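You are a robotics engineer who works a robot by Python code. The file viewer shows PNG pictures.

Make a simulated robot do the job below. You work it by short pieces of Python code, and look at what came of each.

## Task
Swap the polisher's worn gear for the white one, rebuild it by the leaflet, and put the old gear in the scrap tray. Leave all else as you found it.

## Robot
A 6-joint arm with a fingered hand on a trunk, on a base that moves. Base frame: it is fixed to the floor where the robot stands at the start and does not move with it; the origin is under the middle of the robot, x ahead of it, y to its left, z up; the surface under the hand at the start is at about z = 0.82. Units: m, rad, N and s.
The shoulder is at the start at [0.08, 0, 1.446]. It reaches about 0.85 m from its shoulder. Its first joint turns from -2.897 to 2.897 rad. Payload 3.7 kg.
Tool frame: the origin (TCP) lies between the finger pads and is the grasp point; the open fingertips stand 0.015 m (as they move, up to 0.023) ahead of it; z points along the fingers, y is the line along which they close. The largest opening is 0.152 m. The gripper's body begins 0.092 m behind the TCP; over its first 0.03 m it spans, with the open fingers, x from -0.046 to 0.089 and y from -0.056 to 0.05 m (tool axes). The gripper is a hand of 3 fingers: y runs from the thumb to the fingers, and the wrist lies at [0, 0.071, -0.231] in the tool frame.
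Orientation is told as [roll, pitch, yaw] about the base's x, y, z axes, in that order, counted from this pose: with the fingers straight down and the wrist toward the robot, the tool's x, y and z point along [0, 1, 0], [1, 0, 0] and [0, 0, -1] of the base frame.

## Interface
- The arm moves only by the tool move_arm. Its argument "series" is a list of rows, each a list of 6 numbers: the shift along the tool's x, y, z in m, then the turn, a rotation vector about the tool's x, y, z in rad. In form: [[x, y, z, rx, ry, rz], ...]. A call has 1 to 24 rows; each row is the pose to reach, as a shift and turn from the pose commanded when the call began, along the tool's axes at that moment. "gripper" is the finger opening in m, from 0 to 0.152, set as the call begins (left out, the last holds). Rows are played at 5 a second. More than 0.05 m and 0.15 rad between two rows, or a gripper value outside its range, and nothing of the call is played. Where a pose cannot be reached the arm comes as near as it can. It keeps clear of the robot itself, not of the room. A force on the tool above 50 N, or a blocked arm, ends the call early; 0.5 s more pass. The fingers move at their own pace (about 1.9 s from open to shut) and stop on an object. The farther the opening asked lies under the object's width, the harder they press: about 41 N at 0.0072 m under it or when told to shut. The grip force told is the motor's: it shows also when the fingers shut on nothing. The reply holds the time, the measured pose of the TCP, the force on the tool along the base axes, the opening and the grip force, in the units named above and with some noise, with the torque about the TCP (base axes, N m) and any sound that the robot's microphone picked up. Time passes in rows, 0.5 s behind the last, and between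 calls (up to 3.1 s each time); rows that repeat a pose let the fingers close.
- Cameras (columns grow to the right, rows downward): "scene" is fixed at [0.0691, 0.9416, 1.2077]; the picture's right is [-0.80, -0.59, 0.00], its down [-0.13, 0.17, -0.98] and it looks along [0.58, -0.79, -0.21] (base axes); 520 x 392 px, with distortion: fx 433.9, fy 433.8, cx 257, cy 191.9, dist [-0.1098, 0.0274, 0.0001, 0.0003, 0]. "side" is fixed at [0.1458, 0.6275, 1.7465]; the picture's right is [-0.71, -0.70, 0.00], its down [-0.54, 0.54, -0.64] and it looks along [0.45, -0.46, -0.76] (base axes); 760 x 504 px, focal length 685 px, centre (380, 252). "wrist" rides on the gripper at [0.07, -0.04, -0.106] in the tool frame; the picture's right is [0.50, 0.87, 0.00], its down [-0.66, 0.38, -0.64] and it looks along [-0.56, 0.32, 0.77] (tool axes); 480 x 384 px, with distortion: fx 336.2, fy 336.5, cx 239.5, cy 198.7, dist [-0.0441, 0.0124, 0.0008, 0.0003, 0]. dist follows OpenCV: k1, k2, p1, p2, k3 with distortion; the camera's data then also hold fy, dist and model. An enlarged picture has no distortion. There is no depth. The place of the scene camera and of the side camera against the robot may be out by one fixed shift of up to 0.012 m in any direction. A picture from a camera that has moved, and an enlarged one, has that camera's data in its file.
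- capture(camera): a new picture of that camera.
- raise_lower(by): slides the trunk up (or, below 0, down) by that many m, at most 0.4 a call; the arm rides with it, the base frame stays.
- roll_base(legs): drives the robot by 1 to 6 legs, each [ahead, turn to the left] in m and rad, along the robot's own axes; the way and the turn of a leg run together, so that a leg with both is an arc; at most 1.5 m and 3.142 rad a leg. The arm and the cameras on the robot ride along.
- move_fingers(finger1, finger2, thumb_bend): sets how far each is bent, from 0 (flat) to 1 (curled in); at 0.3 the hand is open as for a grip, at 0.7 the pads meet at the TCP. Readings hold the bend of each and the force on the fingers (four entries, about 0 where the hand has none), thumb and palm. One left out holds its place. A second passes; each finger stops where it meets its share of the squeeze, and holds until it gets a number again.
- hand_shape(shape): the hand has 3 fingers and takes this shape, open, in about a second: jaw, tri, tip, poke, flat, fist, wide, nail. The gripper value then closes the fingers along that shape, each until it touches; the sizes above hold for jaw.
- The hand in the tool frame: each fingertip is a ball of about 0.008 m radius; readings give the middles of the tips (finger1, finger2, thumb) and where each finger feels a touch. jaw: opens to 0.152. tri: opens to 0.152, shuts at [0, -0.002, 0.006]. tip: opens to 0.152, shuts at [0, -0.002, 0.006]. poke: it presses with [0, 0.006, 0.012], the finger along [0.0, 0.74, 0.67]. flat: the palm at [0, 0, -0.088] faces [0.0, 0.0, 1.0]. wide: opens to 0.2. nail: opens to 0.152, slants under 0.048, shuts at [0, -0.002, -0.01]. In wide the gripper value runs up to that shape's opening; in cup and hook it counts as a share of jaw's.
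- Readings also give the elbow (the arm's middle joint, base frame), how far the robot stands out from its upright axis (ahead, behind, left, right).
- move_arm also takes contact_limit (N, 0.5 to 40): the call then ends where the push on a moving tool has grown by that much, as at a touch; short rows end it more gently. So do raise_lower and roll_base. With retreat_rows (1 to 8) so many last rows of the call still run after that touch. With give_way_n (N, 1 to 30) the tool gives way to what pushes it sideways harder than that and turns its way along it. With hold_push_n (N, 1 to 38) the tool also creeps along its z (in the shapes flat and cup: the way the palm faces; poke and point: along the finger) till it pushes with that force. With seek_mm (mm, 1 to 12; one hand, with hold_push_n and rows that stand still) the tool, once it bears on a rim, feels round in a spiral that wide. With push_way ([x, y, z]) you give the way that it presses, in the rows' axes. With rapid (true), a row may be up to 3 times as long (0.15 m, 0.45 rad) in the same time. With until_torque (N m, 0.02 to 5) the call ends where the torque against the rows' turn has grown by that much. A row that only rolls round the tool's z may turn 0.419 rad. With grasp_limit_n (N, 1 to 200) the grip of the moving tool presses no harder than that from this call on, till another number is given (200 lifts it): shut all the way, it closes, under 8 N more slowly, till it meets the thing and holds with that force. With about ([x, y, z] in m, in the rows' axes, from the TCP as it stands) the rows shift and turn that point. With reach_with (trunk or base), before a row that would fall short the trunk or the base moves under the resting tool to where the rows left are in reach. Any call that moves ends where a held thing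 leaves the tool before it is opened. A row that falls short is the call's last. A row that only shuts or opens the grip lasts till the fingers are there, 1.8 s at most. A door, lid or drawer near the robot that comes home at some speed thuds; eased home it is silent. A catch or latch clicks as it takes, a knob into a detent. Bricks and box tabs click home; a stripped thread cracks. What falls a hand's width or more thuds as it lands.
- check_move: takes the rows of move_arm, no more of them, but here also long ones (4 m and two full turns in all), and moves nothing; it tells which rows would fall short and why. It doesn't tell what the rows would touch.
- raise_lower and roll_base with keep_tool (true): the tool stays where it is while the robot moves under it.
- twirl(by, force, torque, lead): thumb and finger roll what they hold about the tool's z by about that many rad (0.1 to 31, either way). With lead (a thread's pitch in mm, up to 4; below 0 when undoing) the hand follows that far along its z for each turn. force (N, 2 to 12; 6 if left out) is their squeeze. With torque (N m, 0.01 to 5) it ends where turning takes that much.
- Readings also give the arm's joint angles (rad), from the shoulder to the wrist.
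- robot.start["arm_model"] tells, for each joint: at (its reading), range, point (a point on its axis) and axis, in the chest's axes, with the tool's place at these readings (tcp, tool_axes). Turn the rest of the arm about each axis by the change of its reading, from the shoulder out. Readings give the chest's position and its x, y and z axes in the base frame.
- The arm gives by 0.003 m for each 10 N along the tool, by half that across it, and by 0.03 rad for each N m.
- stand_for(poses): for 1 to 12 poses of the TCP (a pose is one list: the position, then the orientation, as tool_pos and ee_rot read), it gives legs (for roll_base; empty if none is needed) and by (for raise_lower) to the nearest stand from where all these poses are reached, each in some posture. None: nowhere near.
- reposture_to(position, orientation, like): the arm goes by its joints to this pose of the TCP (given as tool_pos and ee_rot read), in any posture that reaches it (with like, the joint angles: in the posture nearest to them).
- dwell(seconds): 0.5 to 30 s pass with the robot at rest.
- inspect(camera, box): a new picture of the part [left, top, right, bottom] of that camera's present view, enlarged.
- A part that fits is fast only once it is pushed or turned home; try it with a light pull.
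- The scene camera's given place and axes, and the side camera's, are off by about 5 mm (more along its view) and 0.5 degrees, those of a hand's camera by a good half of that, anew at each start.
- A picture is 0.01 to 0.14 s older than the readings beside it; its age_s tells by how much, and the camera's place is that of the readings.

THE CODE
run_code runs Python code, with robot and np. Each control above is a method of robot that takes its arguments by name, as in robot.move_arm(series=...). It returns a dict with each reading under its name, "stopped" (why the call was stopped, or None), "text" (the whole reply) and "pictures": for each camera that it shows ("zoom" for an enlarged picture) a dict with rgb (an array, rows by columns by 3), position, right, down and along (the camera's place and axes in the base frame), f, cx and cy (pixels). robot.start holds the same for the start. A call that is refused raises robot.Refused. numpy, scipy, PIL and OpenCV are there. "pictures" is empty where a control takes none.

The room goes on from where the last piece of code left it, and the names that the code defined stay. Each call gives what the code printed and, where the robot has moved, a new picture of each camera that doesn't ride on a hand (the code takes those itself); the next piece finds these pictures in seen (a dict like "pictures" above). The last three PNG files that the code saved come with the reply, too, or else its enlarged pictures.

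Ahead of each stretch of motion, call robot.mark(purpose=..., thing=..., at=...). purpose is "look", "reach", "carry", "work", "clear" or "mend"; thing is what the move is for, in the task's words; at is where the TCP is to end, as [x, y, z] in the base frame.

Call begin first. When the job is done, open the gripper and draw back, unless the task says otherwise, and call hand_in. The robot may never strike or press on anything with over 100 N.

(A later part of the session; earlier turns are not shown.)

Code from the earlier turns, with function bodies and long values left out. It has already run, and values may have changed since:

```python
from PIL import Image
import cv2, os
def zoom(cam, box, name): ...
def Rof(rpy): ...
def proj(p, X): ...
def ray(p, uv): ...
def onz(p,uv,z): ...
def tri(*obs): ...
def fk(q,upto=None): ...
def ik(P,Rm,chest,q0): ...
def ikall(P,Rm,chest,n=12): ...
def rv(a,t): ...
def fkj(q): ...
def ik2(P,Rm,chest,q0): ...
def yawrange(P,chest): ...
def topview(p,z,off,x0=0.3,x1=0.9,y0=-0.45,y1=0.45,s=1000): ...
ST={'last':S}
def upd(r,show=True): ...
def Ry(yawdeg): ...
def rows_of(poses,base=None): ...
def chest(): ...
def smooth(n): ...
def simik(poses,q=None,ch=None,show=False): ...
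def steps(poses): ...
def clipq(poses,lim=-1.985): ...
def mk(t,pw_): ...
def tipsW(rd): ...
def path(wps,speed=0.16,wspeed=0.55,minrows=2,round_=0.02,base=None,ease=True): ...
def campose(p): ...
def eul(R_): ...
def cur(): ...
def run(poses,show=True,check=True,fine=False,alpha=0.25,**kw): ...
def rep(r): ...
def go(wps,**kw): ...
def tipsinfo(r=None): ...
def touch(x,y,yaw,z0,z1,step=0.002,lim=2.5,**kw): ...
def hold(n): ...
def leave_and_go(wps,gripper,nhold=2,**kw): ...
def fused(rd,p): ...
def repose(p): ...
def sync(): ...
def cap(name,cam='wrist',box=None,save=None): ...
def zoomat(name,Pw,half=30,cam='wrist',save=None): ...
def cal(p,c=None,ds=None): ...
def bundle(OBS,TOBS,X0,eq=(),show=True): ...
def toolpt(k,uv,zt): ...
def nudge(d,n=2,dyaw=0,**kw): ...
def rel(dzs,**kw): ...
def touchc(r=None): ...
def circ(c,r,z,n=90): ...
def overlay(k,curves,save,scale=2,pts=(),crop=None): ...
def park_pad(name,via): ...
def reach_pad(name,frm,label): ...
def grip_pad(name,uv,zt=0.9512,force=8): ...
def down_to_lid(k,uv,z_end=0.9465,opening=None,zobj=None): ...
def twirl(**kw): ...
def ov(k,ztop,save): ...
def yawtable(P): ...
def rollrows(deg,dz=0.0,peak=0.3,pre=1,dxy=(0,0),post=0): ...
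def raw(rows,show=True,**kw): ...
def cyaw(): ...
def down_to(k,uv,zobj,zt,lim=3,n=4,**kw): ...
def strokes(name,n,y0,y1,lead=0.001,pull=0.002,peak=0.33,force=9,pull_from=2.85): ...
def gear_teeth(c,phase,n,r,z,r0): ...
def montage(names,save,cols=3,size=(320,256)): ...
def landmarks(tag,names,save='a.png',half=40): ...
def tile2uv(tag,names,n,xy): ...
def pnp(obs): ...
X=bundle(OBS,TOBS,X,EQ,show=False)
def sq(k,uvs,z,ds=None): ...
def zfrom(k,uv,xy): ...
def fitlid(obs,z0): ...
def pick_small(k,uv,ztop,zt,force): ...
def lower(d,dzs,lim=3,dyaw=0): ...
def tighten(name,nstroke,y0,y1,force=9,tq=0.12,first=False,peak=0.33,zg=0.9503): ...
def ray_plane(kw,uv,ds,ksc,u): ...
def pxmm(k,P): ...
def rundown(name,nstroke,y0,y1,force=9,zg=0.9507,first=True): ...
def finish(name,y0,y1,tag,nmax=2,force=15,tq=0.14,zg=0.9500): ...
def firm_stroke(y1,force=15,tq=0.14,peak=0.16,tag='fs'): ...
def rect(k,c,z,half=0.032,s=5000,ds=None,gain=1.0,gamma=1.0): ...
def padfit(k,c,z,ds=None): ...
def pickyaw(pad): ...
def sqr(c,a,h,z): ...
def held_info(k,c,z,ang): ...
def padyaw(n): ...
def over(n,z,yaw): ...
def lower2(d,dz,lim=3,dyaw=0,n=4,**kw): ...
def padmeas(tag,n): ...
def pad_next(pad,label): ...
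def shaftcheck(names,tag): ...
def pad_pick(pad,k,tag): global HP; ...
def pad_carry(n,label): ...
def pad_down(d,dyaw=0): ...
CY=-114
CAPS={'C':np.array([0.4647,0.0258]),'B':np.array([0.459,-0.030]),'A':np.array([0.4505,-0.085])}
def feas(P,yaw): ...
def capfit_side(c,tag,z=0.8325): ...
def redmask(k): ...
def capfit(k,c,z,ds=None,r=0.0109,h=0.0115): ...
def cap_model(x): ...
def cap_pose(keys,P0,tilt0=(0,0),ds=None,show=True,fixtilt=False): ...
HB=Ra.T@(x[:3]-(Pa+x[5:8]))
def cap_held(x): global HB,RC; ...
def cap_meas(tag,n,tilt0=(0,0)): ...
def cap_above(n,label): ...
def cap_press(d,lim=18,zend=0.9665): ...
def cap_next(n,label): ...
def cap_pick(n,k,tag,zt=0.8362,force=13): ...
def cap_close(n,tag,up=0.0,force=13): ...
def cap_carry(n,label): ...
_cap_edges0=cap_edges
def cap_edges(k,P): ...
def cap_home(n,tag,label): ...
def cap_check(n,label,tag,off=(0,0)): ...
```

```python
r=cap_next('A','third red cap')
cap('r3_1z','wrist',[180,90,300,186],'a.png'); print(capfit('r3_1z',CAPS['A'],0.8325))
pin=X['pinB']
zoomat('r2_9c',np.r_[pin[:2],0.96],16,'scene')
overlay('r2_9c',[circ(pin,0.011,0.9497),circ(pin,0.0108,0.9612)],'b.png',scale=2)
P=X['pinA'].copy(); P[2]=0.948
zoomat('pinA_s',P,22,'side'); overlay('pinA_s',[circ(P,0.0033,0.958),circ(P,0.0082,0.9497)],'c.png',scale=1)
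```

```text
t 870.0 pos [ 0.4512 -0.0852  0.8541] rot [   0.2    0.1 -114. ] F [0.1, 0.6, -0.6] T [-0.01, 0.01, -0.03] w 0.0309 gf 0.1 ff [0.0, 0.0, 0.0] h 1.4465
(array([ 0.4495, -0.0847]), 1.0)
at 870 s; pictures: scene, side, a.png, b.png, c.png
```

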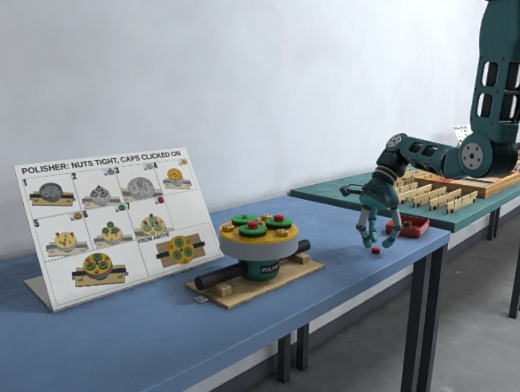

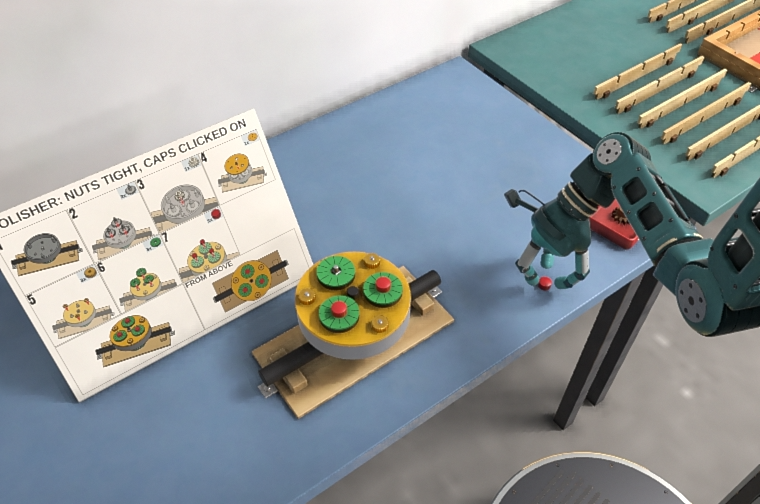

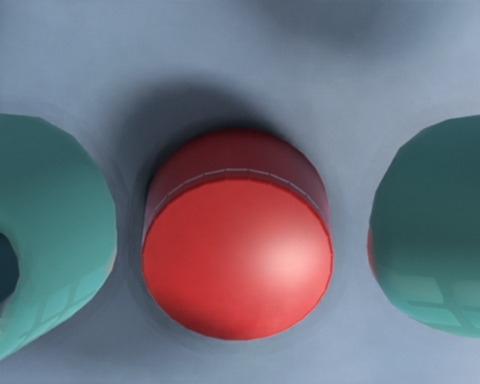

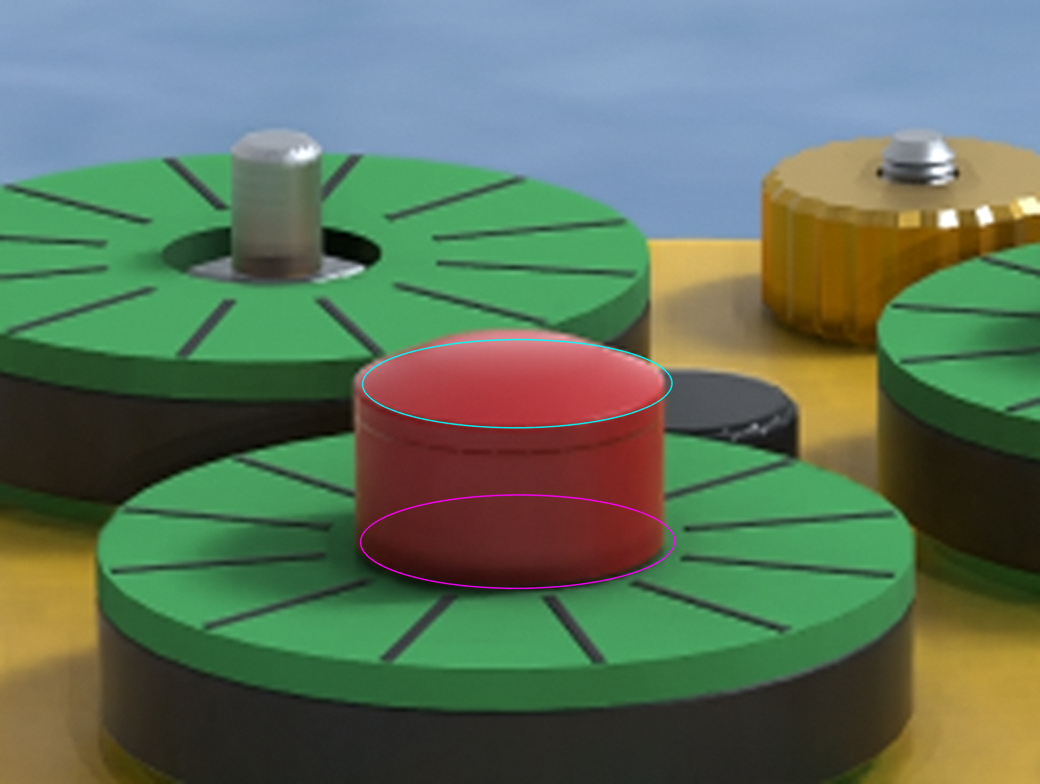

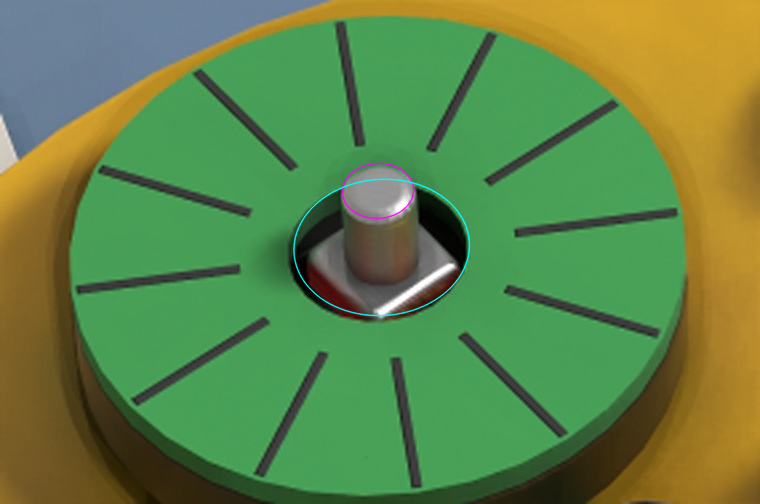

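```python
x=cap_pick('A','r3_1z','r3_2',zt=0.8368,force=15)
```

```text
cap [ 0.4495 -0.0847] 1.0 d [-0.0017  0.0005]
t 871.3 pos [ 0.4493 -0.0834  0.8373] rot [   0.2    0.2 -114. ] F [0.4, 0.1, 0.6] T [-0.02, -0.03, -0.03] w 0.0309 gf 0.1 ff [0.0, 0.0, 0.0] h 1.4465
t 872.5 pos [ 0.4495 -0.0835  0.8376] rot [   0.3    0.2 -114. ] F [-0.6, -0.2, 0.2] T [0.0, -0.01, -0.01] w 0.0197 gf 14.8 ff [12.3, 12.7, 0.1] h 1.4465
    ['mean force: [-0.07, 0.25, 0.26]', 'touch: [[0.0099, 0.0054, 0.0043], [-0.0109, 0.0045, 0.0048], [0.0004, -0.0107, 0.0052]]']
bottom [ 0.4501 -0.0837  0.8236] tilt [-0.6 -0.8] ds [2.27 0.96 2.81]
HB [-0.0011  0.0018  0.0168]
at 873 s; pictures: scene, side, a.png, b.png, c.png
```

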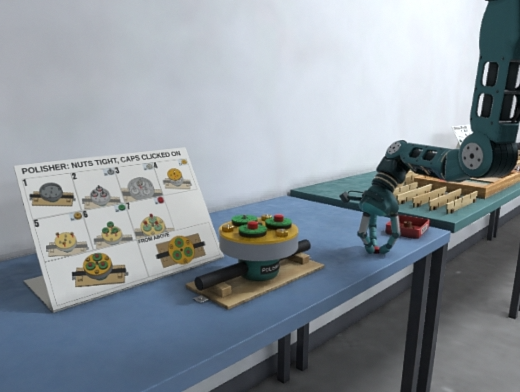

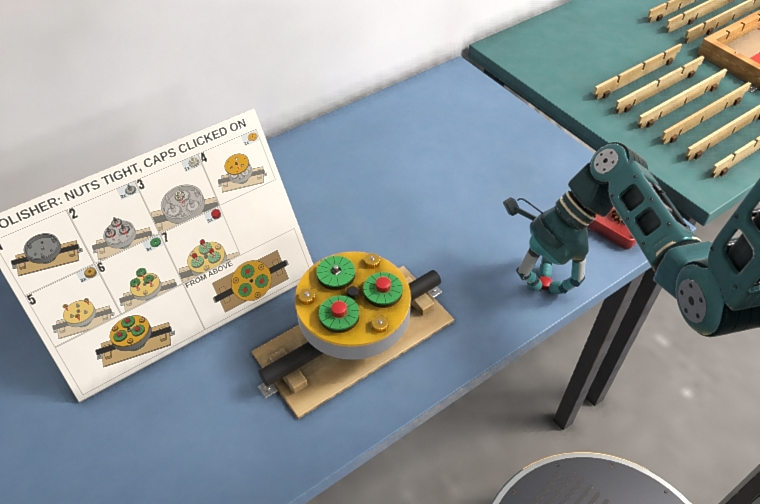

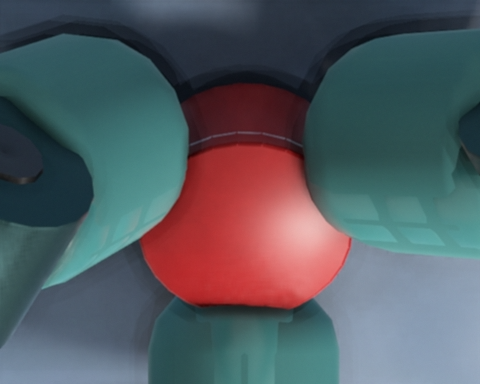

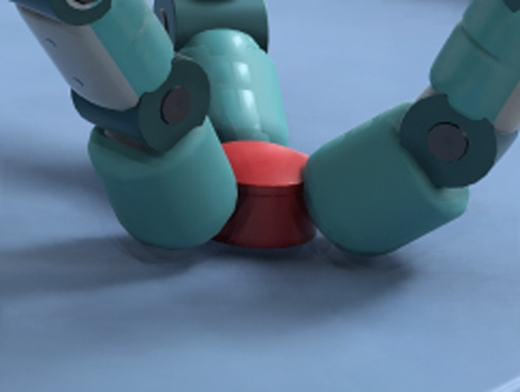

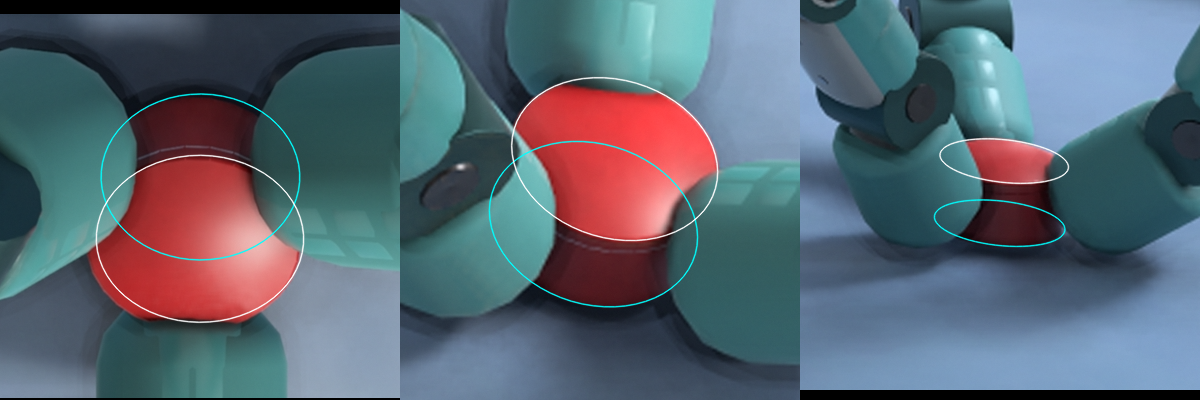

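```python
_ce=cap_edges; cap_edges=_cap_edges0
x=cap_pose(['r3_2z','r3_2s','r3_2c'],x[:3]); cap_held(x); print(HB)
cap_edges=_ce
```

```text
bottom [ 0.4501 -0.0837  0.8236] tilt [-0.6 -0.7] ds [ 0.77  0.1  -0.59]
[-0.0001  0.0004  0.0134]
at 873 s; pictures: c.png
```

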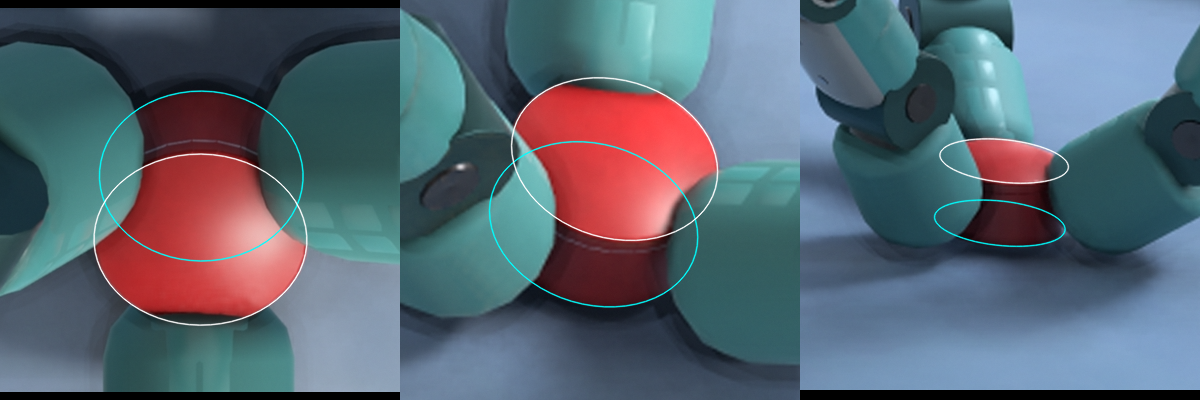

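```python
r=cap_carry('A','third red cap onto its pin')
x=cap_meas('r3_3','A')
```

```text
t 876.6 pos [0.6458 0.2119 0.9746] rot [  -0.5    0.2 -114. ] F [-0.6, -0.7, 0.6] T [0.04, 0.01, 0.0] w 0.0196 gf 15.1 ff [11.7, 12.8, 0.1] h 1.4463
    ['touch: [[0.0097, 0.0058, 0.0046], [-0.0098, 0.0049, 0.005], [0.0, -0.0118, 0.0048]]']
bottom [0.6453 0.2116 0.9605] tilt [-0.2 -0.1] ds [-0.18  0.09 -0.24]
bottom - pin top (mm) [-0.51 -0.25  2.02]  by readings [-0.36 -0.11  2.78]
at 877 s; pictures: scene, side, c.png, b.png, a.png
```

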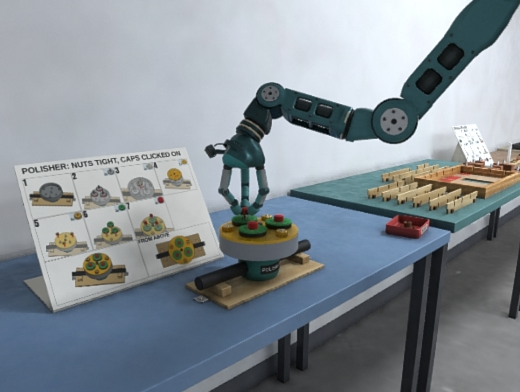

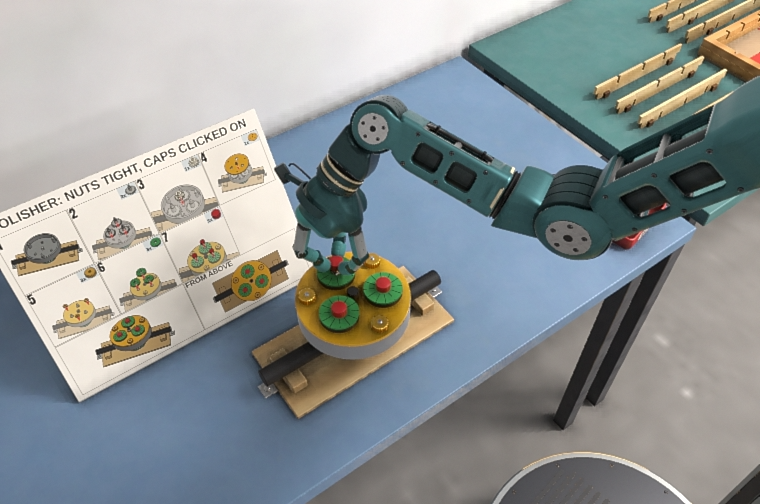

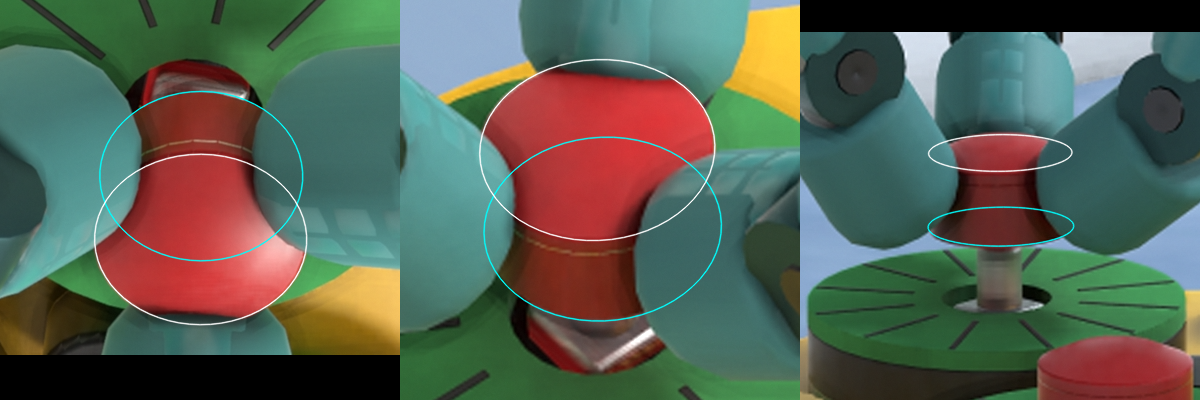

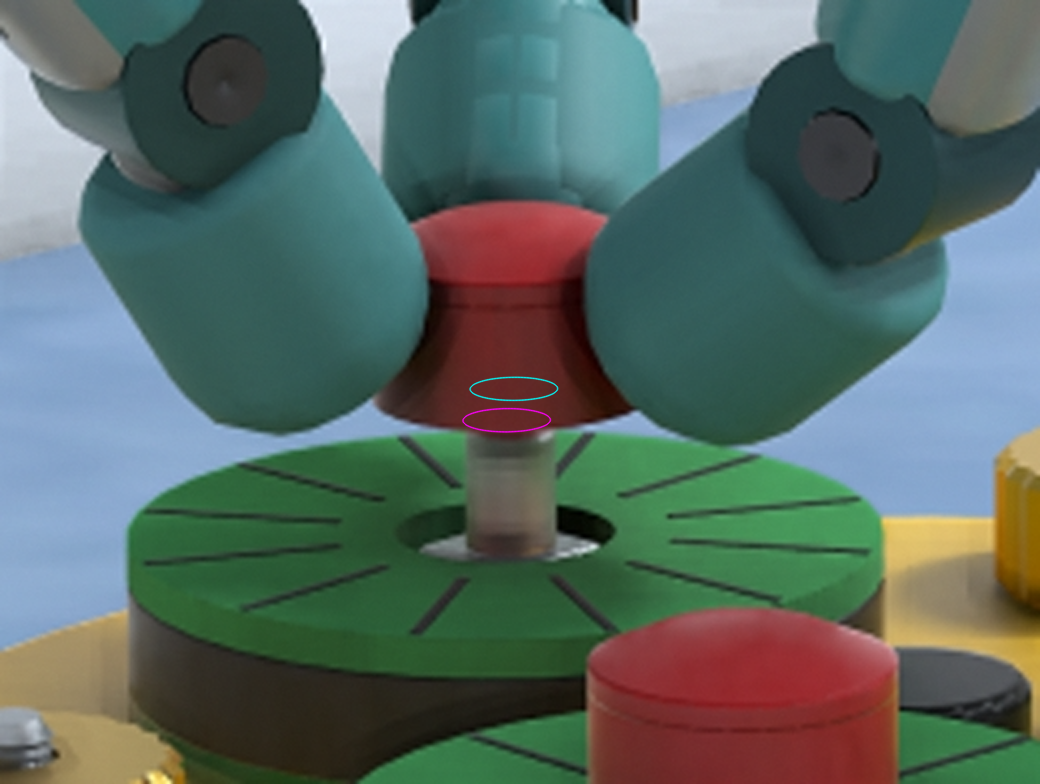

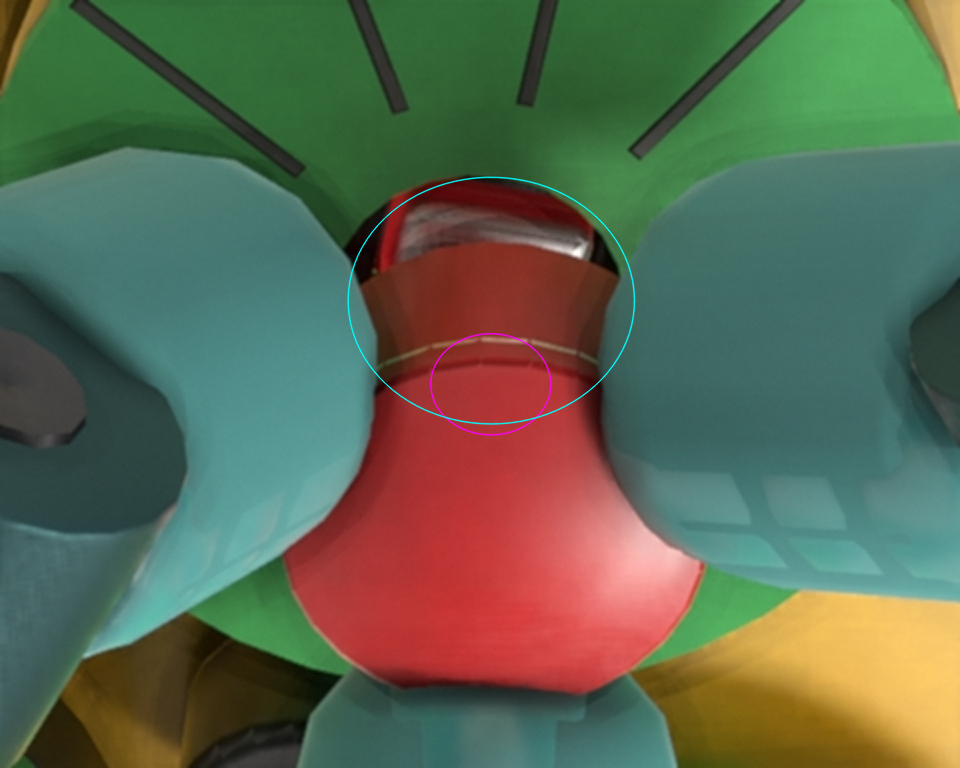

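```python
r=lower([0.0002,0.0002],[0.0008,0.0022,0.0036,0.0052,0.0068,0.008,0.009],lim=3)
x=cap_meas('r3_4','A')
```

```text
t 878.5 pos [0.6466 0.2124 0.9664] rot [  -0.4    0.2 -114.1] F [0.6, -1.0, -0.4] T [-0.01, 0.03, -0.02] w 0.0196 gf 15.0 ff [11.6, 12.5, 0.0] h 1.4463
    ['touch: [[0.01, 0.0052, 0.005], [-0.0099, 0.0045, 0.0049], [0.0005, -0.0112, 0.005]]']
bottom [0.6458 0.2117 0.9524] tilt [-1.1  0.3] ds [-0.14 -0.15  0.14]
bottom - pin top (mm) [-0.01 -0.17 -6.04]  by readings [ 0.44  0.34 -5.45]
at 878 s; pictures: scene, side, c.png, b.png, a.png
```

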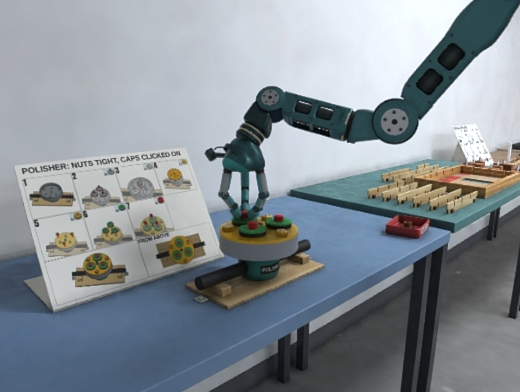

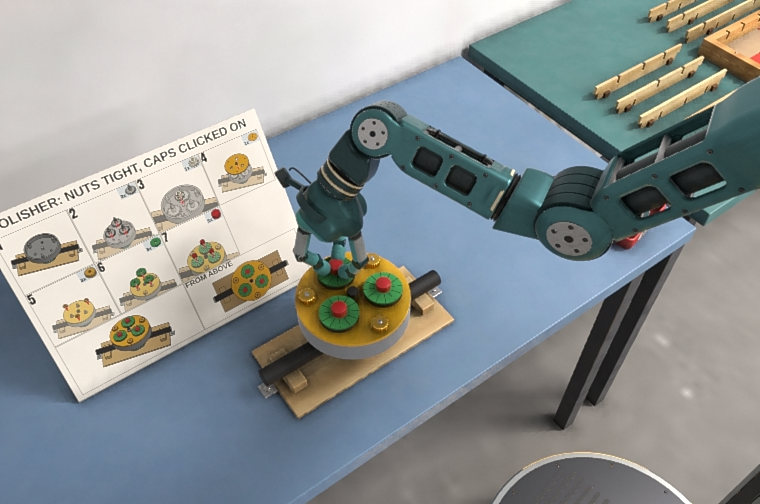

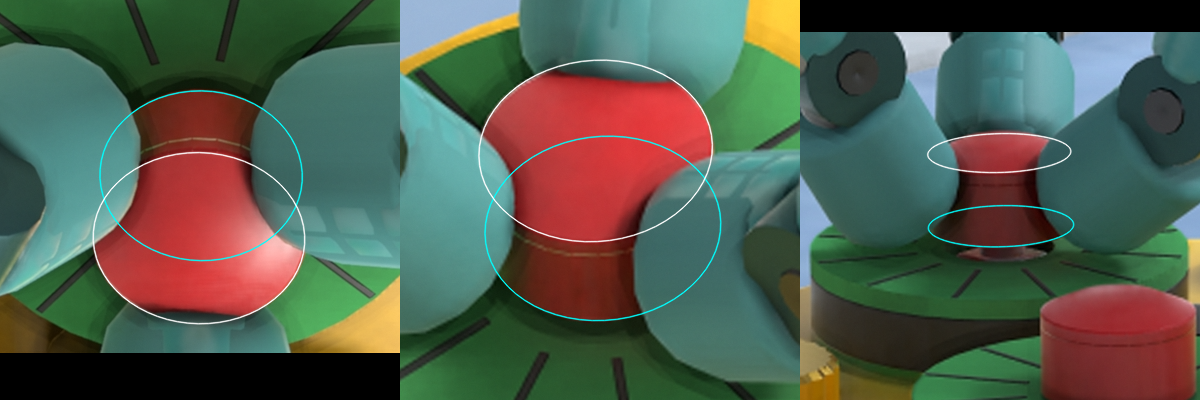

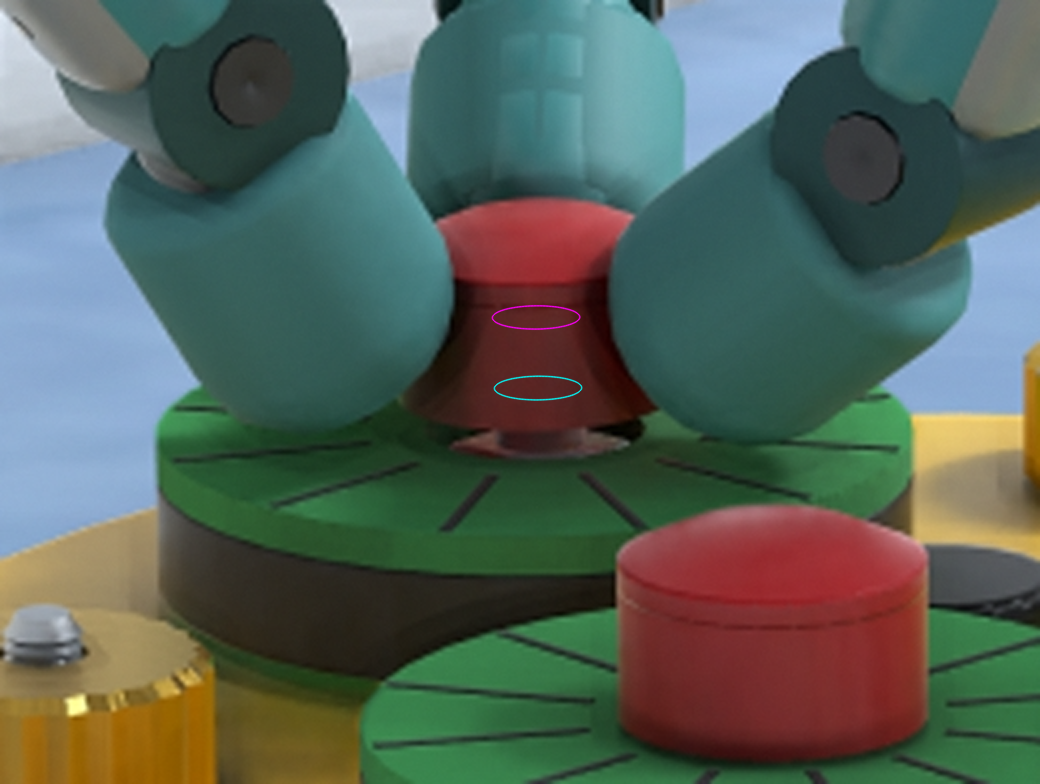

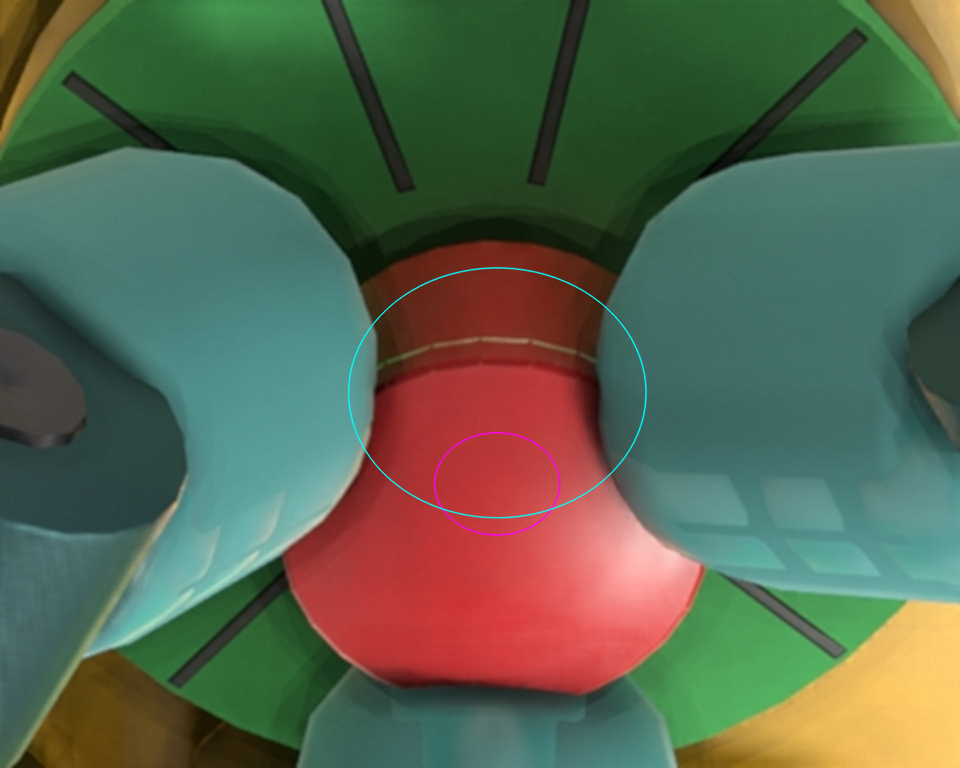

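```python
r=cap_home('A','r3_5','press the third red cap until it clicks')
```

```text
t 880.5 pos [0.6467 0.2113 0.9821] rot [  -0.   -0. -114.] F [0.2, -0.2, -0.6] T [0.0, -0.03, -0.01] w 0.0294 gf 0.2 ff [0.0, 0.0, 0.0] h 1.4463
bottom [0.6461 0.2121 0.9509] tilt [ 1.4 -0.3] ds [ 0.74 -0.56  1.51]
cap-hand [0.0001 0.0014] 0.98
t 883.3 pos [0.6468 0.2142 0.977 ] rot [  -0.     0.1 -114.1] F [2.2, 1.4, 4.2] T [0.0, -0.01, 0.02] w 0.0 gf 29.7 ff [0.0, 0.0, 0.0] h 1.4455
    ['heard: snap', "stopped in row 10: the force on the tool changed by as much as was asked; the commanded pose now lies on the row's line, as far along as the tool got"]
at 883 s; pictures: scene, side, c.png, b.png
```

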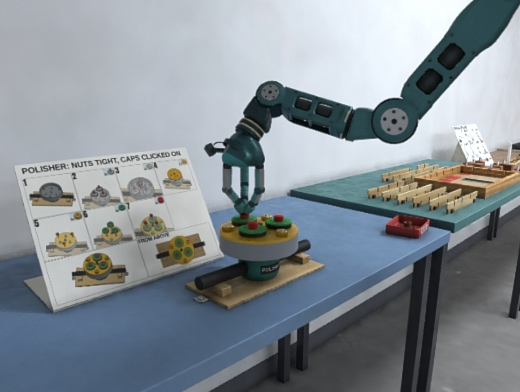

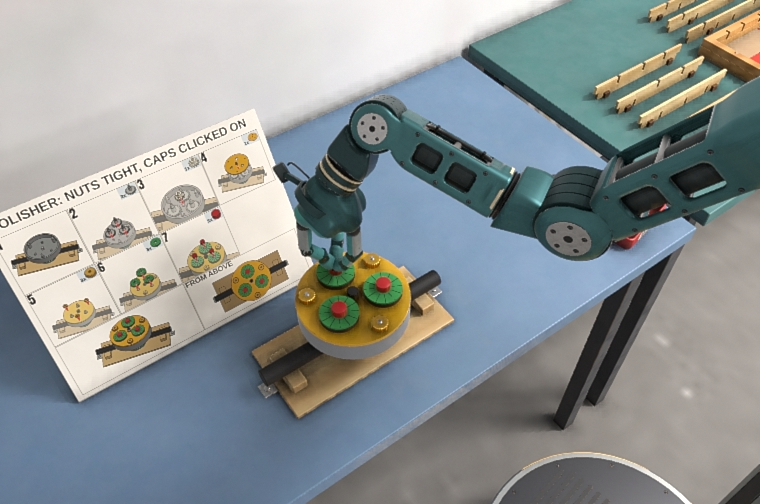

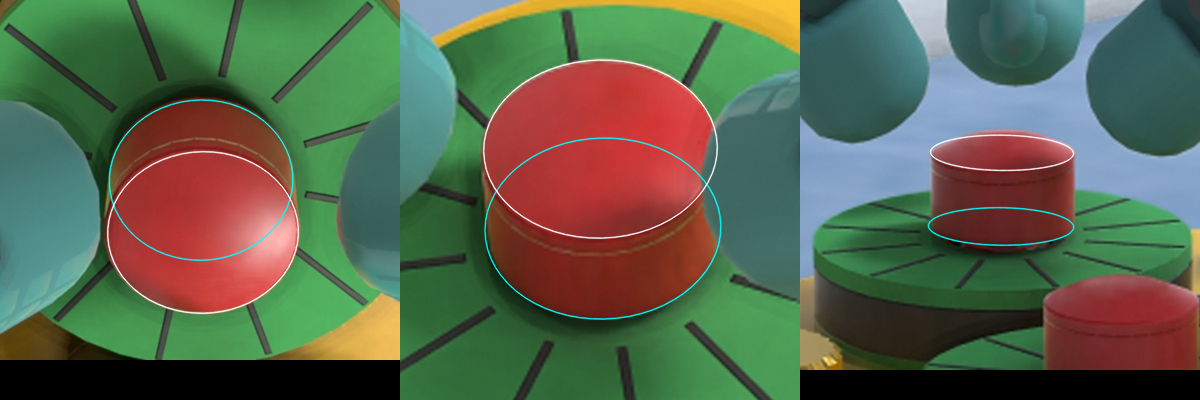

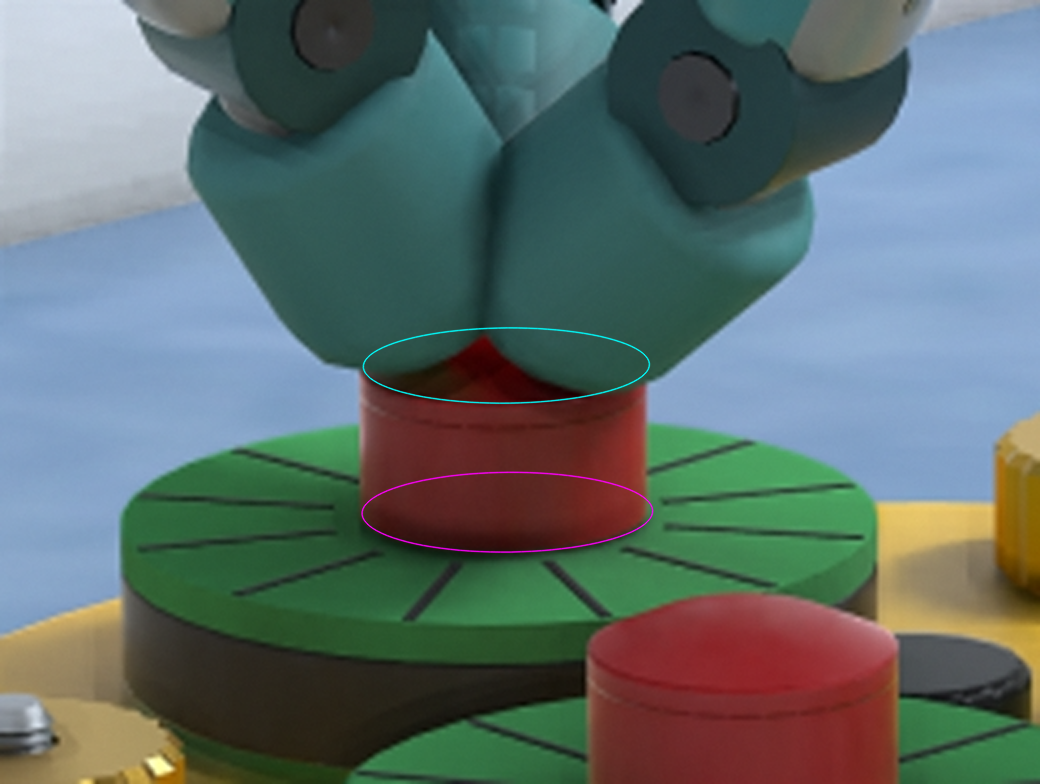

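```python
r=cap_check('A','light pull on the third red cap','r3_7c',off=(0.0,0.0005))
```

```text
t 884.8 pos [0.6452 0.2123 0.963 ] rot [  -0.1   -0.  -114. ] F [-0.4, -0.3, 0.4] T [0.0, -0.01, -0.03] w 0.0306 gf 0.0 ff [0.3, 0.1, 0.0] h 1.4462
t 886.5 pos [0.6454 0.2124 0.9633] rot [  -0.1   -0.  -114. ] F [-0.3, -0.5, -0.7] T [-0.01, 0.01, -0.01] w 0.021 gf 9.0 ff [6.5, 6.2, 0.1] h 1.4464
    ['mean force: [0.07, 0.07, 0.36]', 'touch: [[0.0093, 0.0057, 0.0046], [-0.0089, 0.005, 0.0048], [-0.0003, -0.0105, 0.0048]]']
t 888.4 pos [0.6453 0.2122 0.9668] rot [  -0.    0. -114.] F [-0.2, -0.8, -1.7] T [0.04, 0.03, -0.04] w 0.0217 gf 8.9 ff [6.3, 5.9, 0.1] h 1.4465
    ['mean force: [-0.05, 0.13, -2.67]', 'touch: [[0.0098, 0.0057, 0.005], [-0.0085, 0.006, 0.0054], [-0.0002, -0.0108, 0.0051]]']
at 888 s; pictures: scene, side, b.png
```

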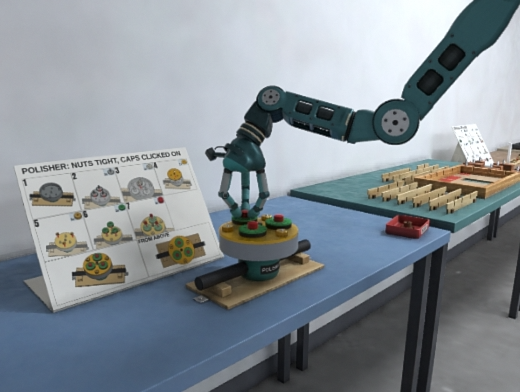

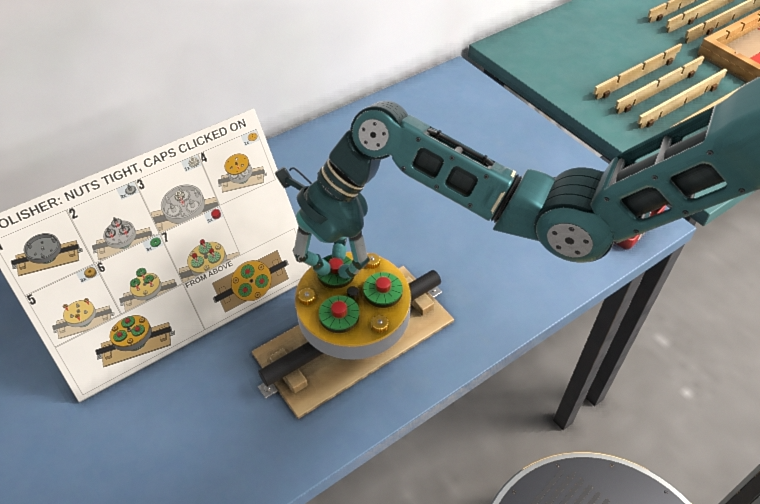

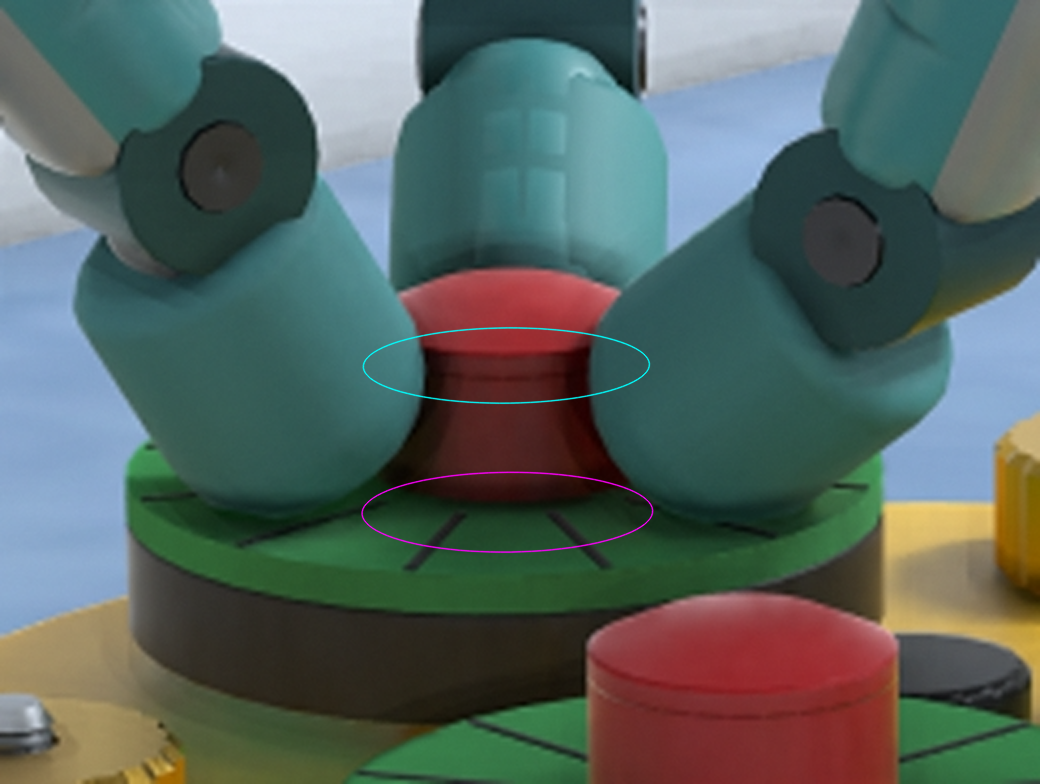

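```python
robot.mark(purpose='clear',thing='third red cap',at=[0.6453,0.2122,0.9632])
Pa,Ra=cur()
r=run([(Pa-[0,0,dz],Ra) for dz in (0.001,0.0024,0.0034,0.0039)],fine=True,check=False)
pin=X['pinA']
zoomat('r3_8c',np.r_[pin[:2],0.96],16,'scene')
overlay('r3_8c',[circ(pin,0.011,0.9497),circ(pin,0.0108,0.9612)],'b.png',scale=2)
print(feas([0.47,0.02,1.06],CY))
```

```text
t 889.7 pos [0.6458 0.2119 0.9633] rot [  -0.    0. -114.] F [-0.8, 0.0, -1.5] T [-0.03, -0.02, 0.0] w 0.021 gf 8.9 ff [6.6, 6.3, 0.0] h 1.4465
    ['touch: [[0.0089, 0.0051, 0.0048], [-0.0091, 0.0049, 0.0048], [0.0009, -0.0111, 0.0051]]']
would fall short: row 1 (row 1: joint 5 at its end (1 is at the shoulder); short by 0.025 m and 0.0 rad; no clear posture reaches the last pose from here; it does with the base -0.1 m ahead and 0.0 to the left; it does with the tool turned by [0.244, -0.105, 0.0] rad about the base axes; with reach_with the robot looks for a place from which the rows are in reach)
fingertips at the last pose, as now bent (base frame): [[0.481, 0.005, 1.055], [0.455, 0.017, 1.055], [0.478, 0.035, 1.055]]
at 890 s; pictures: scene, side, b.png
```

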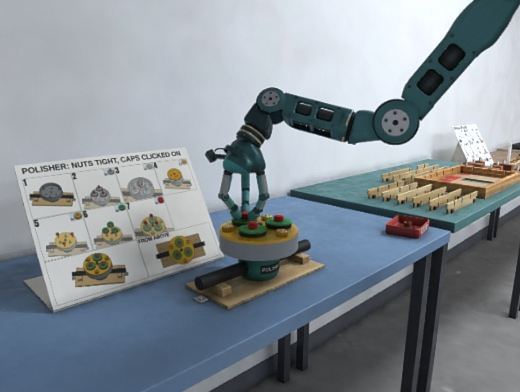

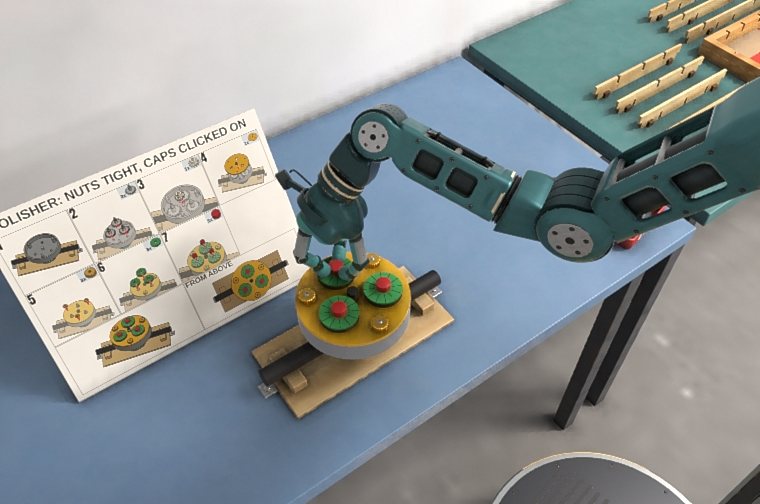

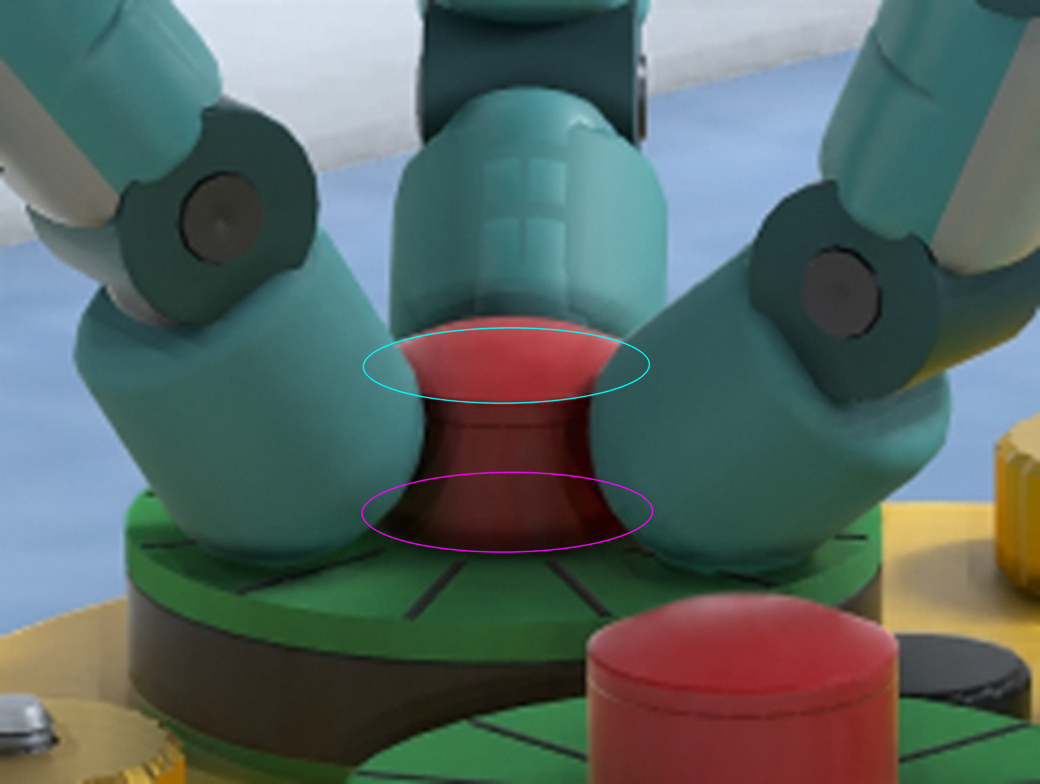

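```python
for T in ([0.55,0.03,1.04],[0.55,0.0,1.03],[0.53,0.0,1.02]):
    t=feas(T,CY); print(T,t[:60])
    if 'every row' in t: break
Pc,Rc=ST['cmd']
robot.mark(purpose='clear',thing='rebuilt polisher',at=T)
ps=[(Pc,Rc),(Pc+[0,0,0.001],Rc)]+path([(np.r_[Pc[:2],1.015],CY),(T,CY)],base=(Pc+[0,0,0.001],Rc),round_=0.025,speed=0.14)
r=run(ps,gripper=0.06)
zoomat('fin_c',[0.6018,0.2191,0.93],55,'scene','a.png')
zoomat('fin_s',[0.6018,0.2191,0.93],90,'side','b.png')
zoomat('fin_t',[0.441,-0.315,0.83],60,'side','c.png')
```

```text
[0.55, 0.03, 1.04] every row is in reach
fingertips at the last pose, as now be
t 894.3 pos [0.5504 0.0301 1.0408] rot [  -0.   -0. -114.] F [0.1, 0.1, -0.2] T [-0.02, 0.01, -0.04] w 0.0605 gf 0.1 ff [0.0, 0.0, 0.1] h 1.4465
at 894 s; pictures: scene, side, a.png, b.png, c.png
```

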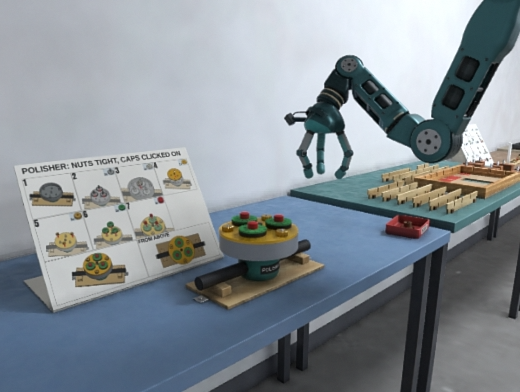

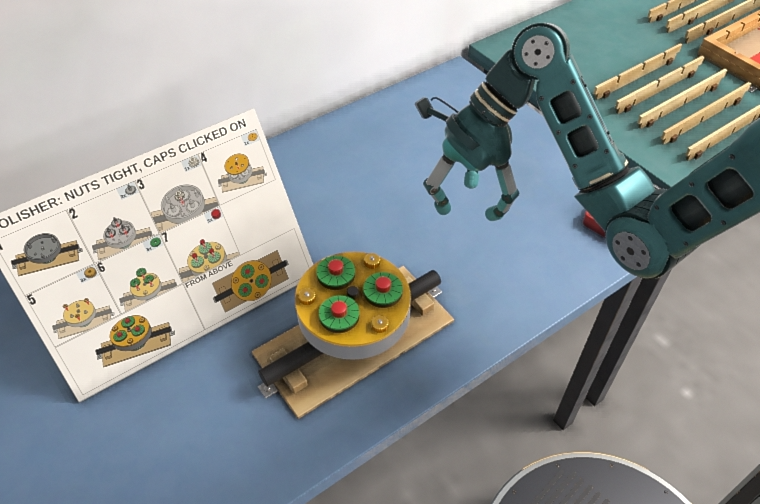

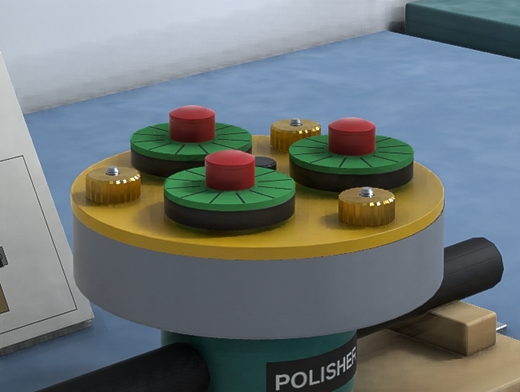

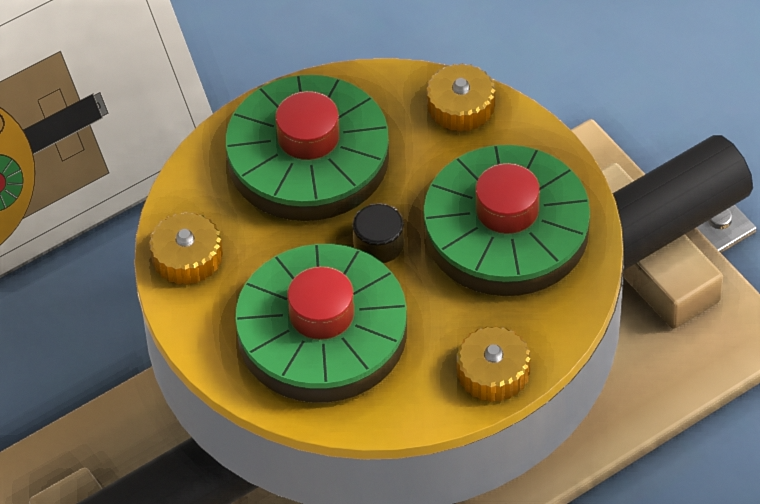

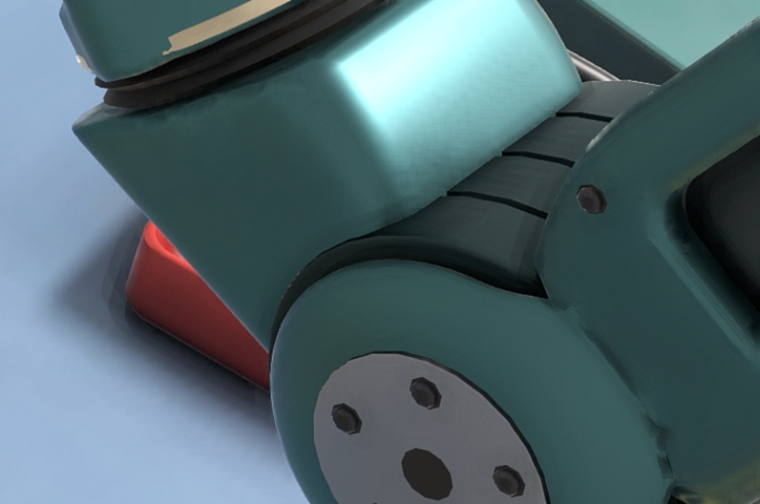

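```python
st=robot.start['pictures']
a=cap('fin_scene','scene')['rgb']; b=cap('fin_side','side')['rgb']
row1=np.hstack([st['side']['rgb'],b]); s0=cv2.resize(np.ascontiguousarray(st['scene']['rgb']),(760,573)); s1=cv2.resize(np.ascontiguousarray(a),(760,573))
Image.fromarray(np.vstack([row1,np.hstack([s0,s1])])).save('a.png')
zoomat('fin_c2',[0.6018,0.2191,0.95],34,'scene')
cur_=[]
for n in 'ABC': cur_+=[circ(X['pin'+n],0.0108,0.9612),circ(X['pin'+n],0.0285,0.9497)]
overlay('fin_c2',cur_,'t.png',scale=2)
t=zoomat('fin_t2',[0.441,-0.315,0.83],30,'scene')['rgb']
im=np.array(Image.open('t.png')); Image.fromarray(np.hstack([im,cv2.resize(np.ascontiguousarray(t),(1040,784))])).save('b.png')
cap('fin_leaf','scene',[10,140,230,315],'c.png')
```

```text
at 894 s; pictures: a.png, t.png, c.png
```

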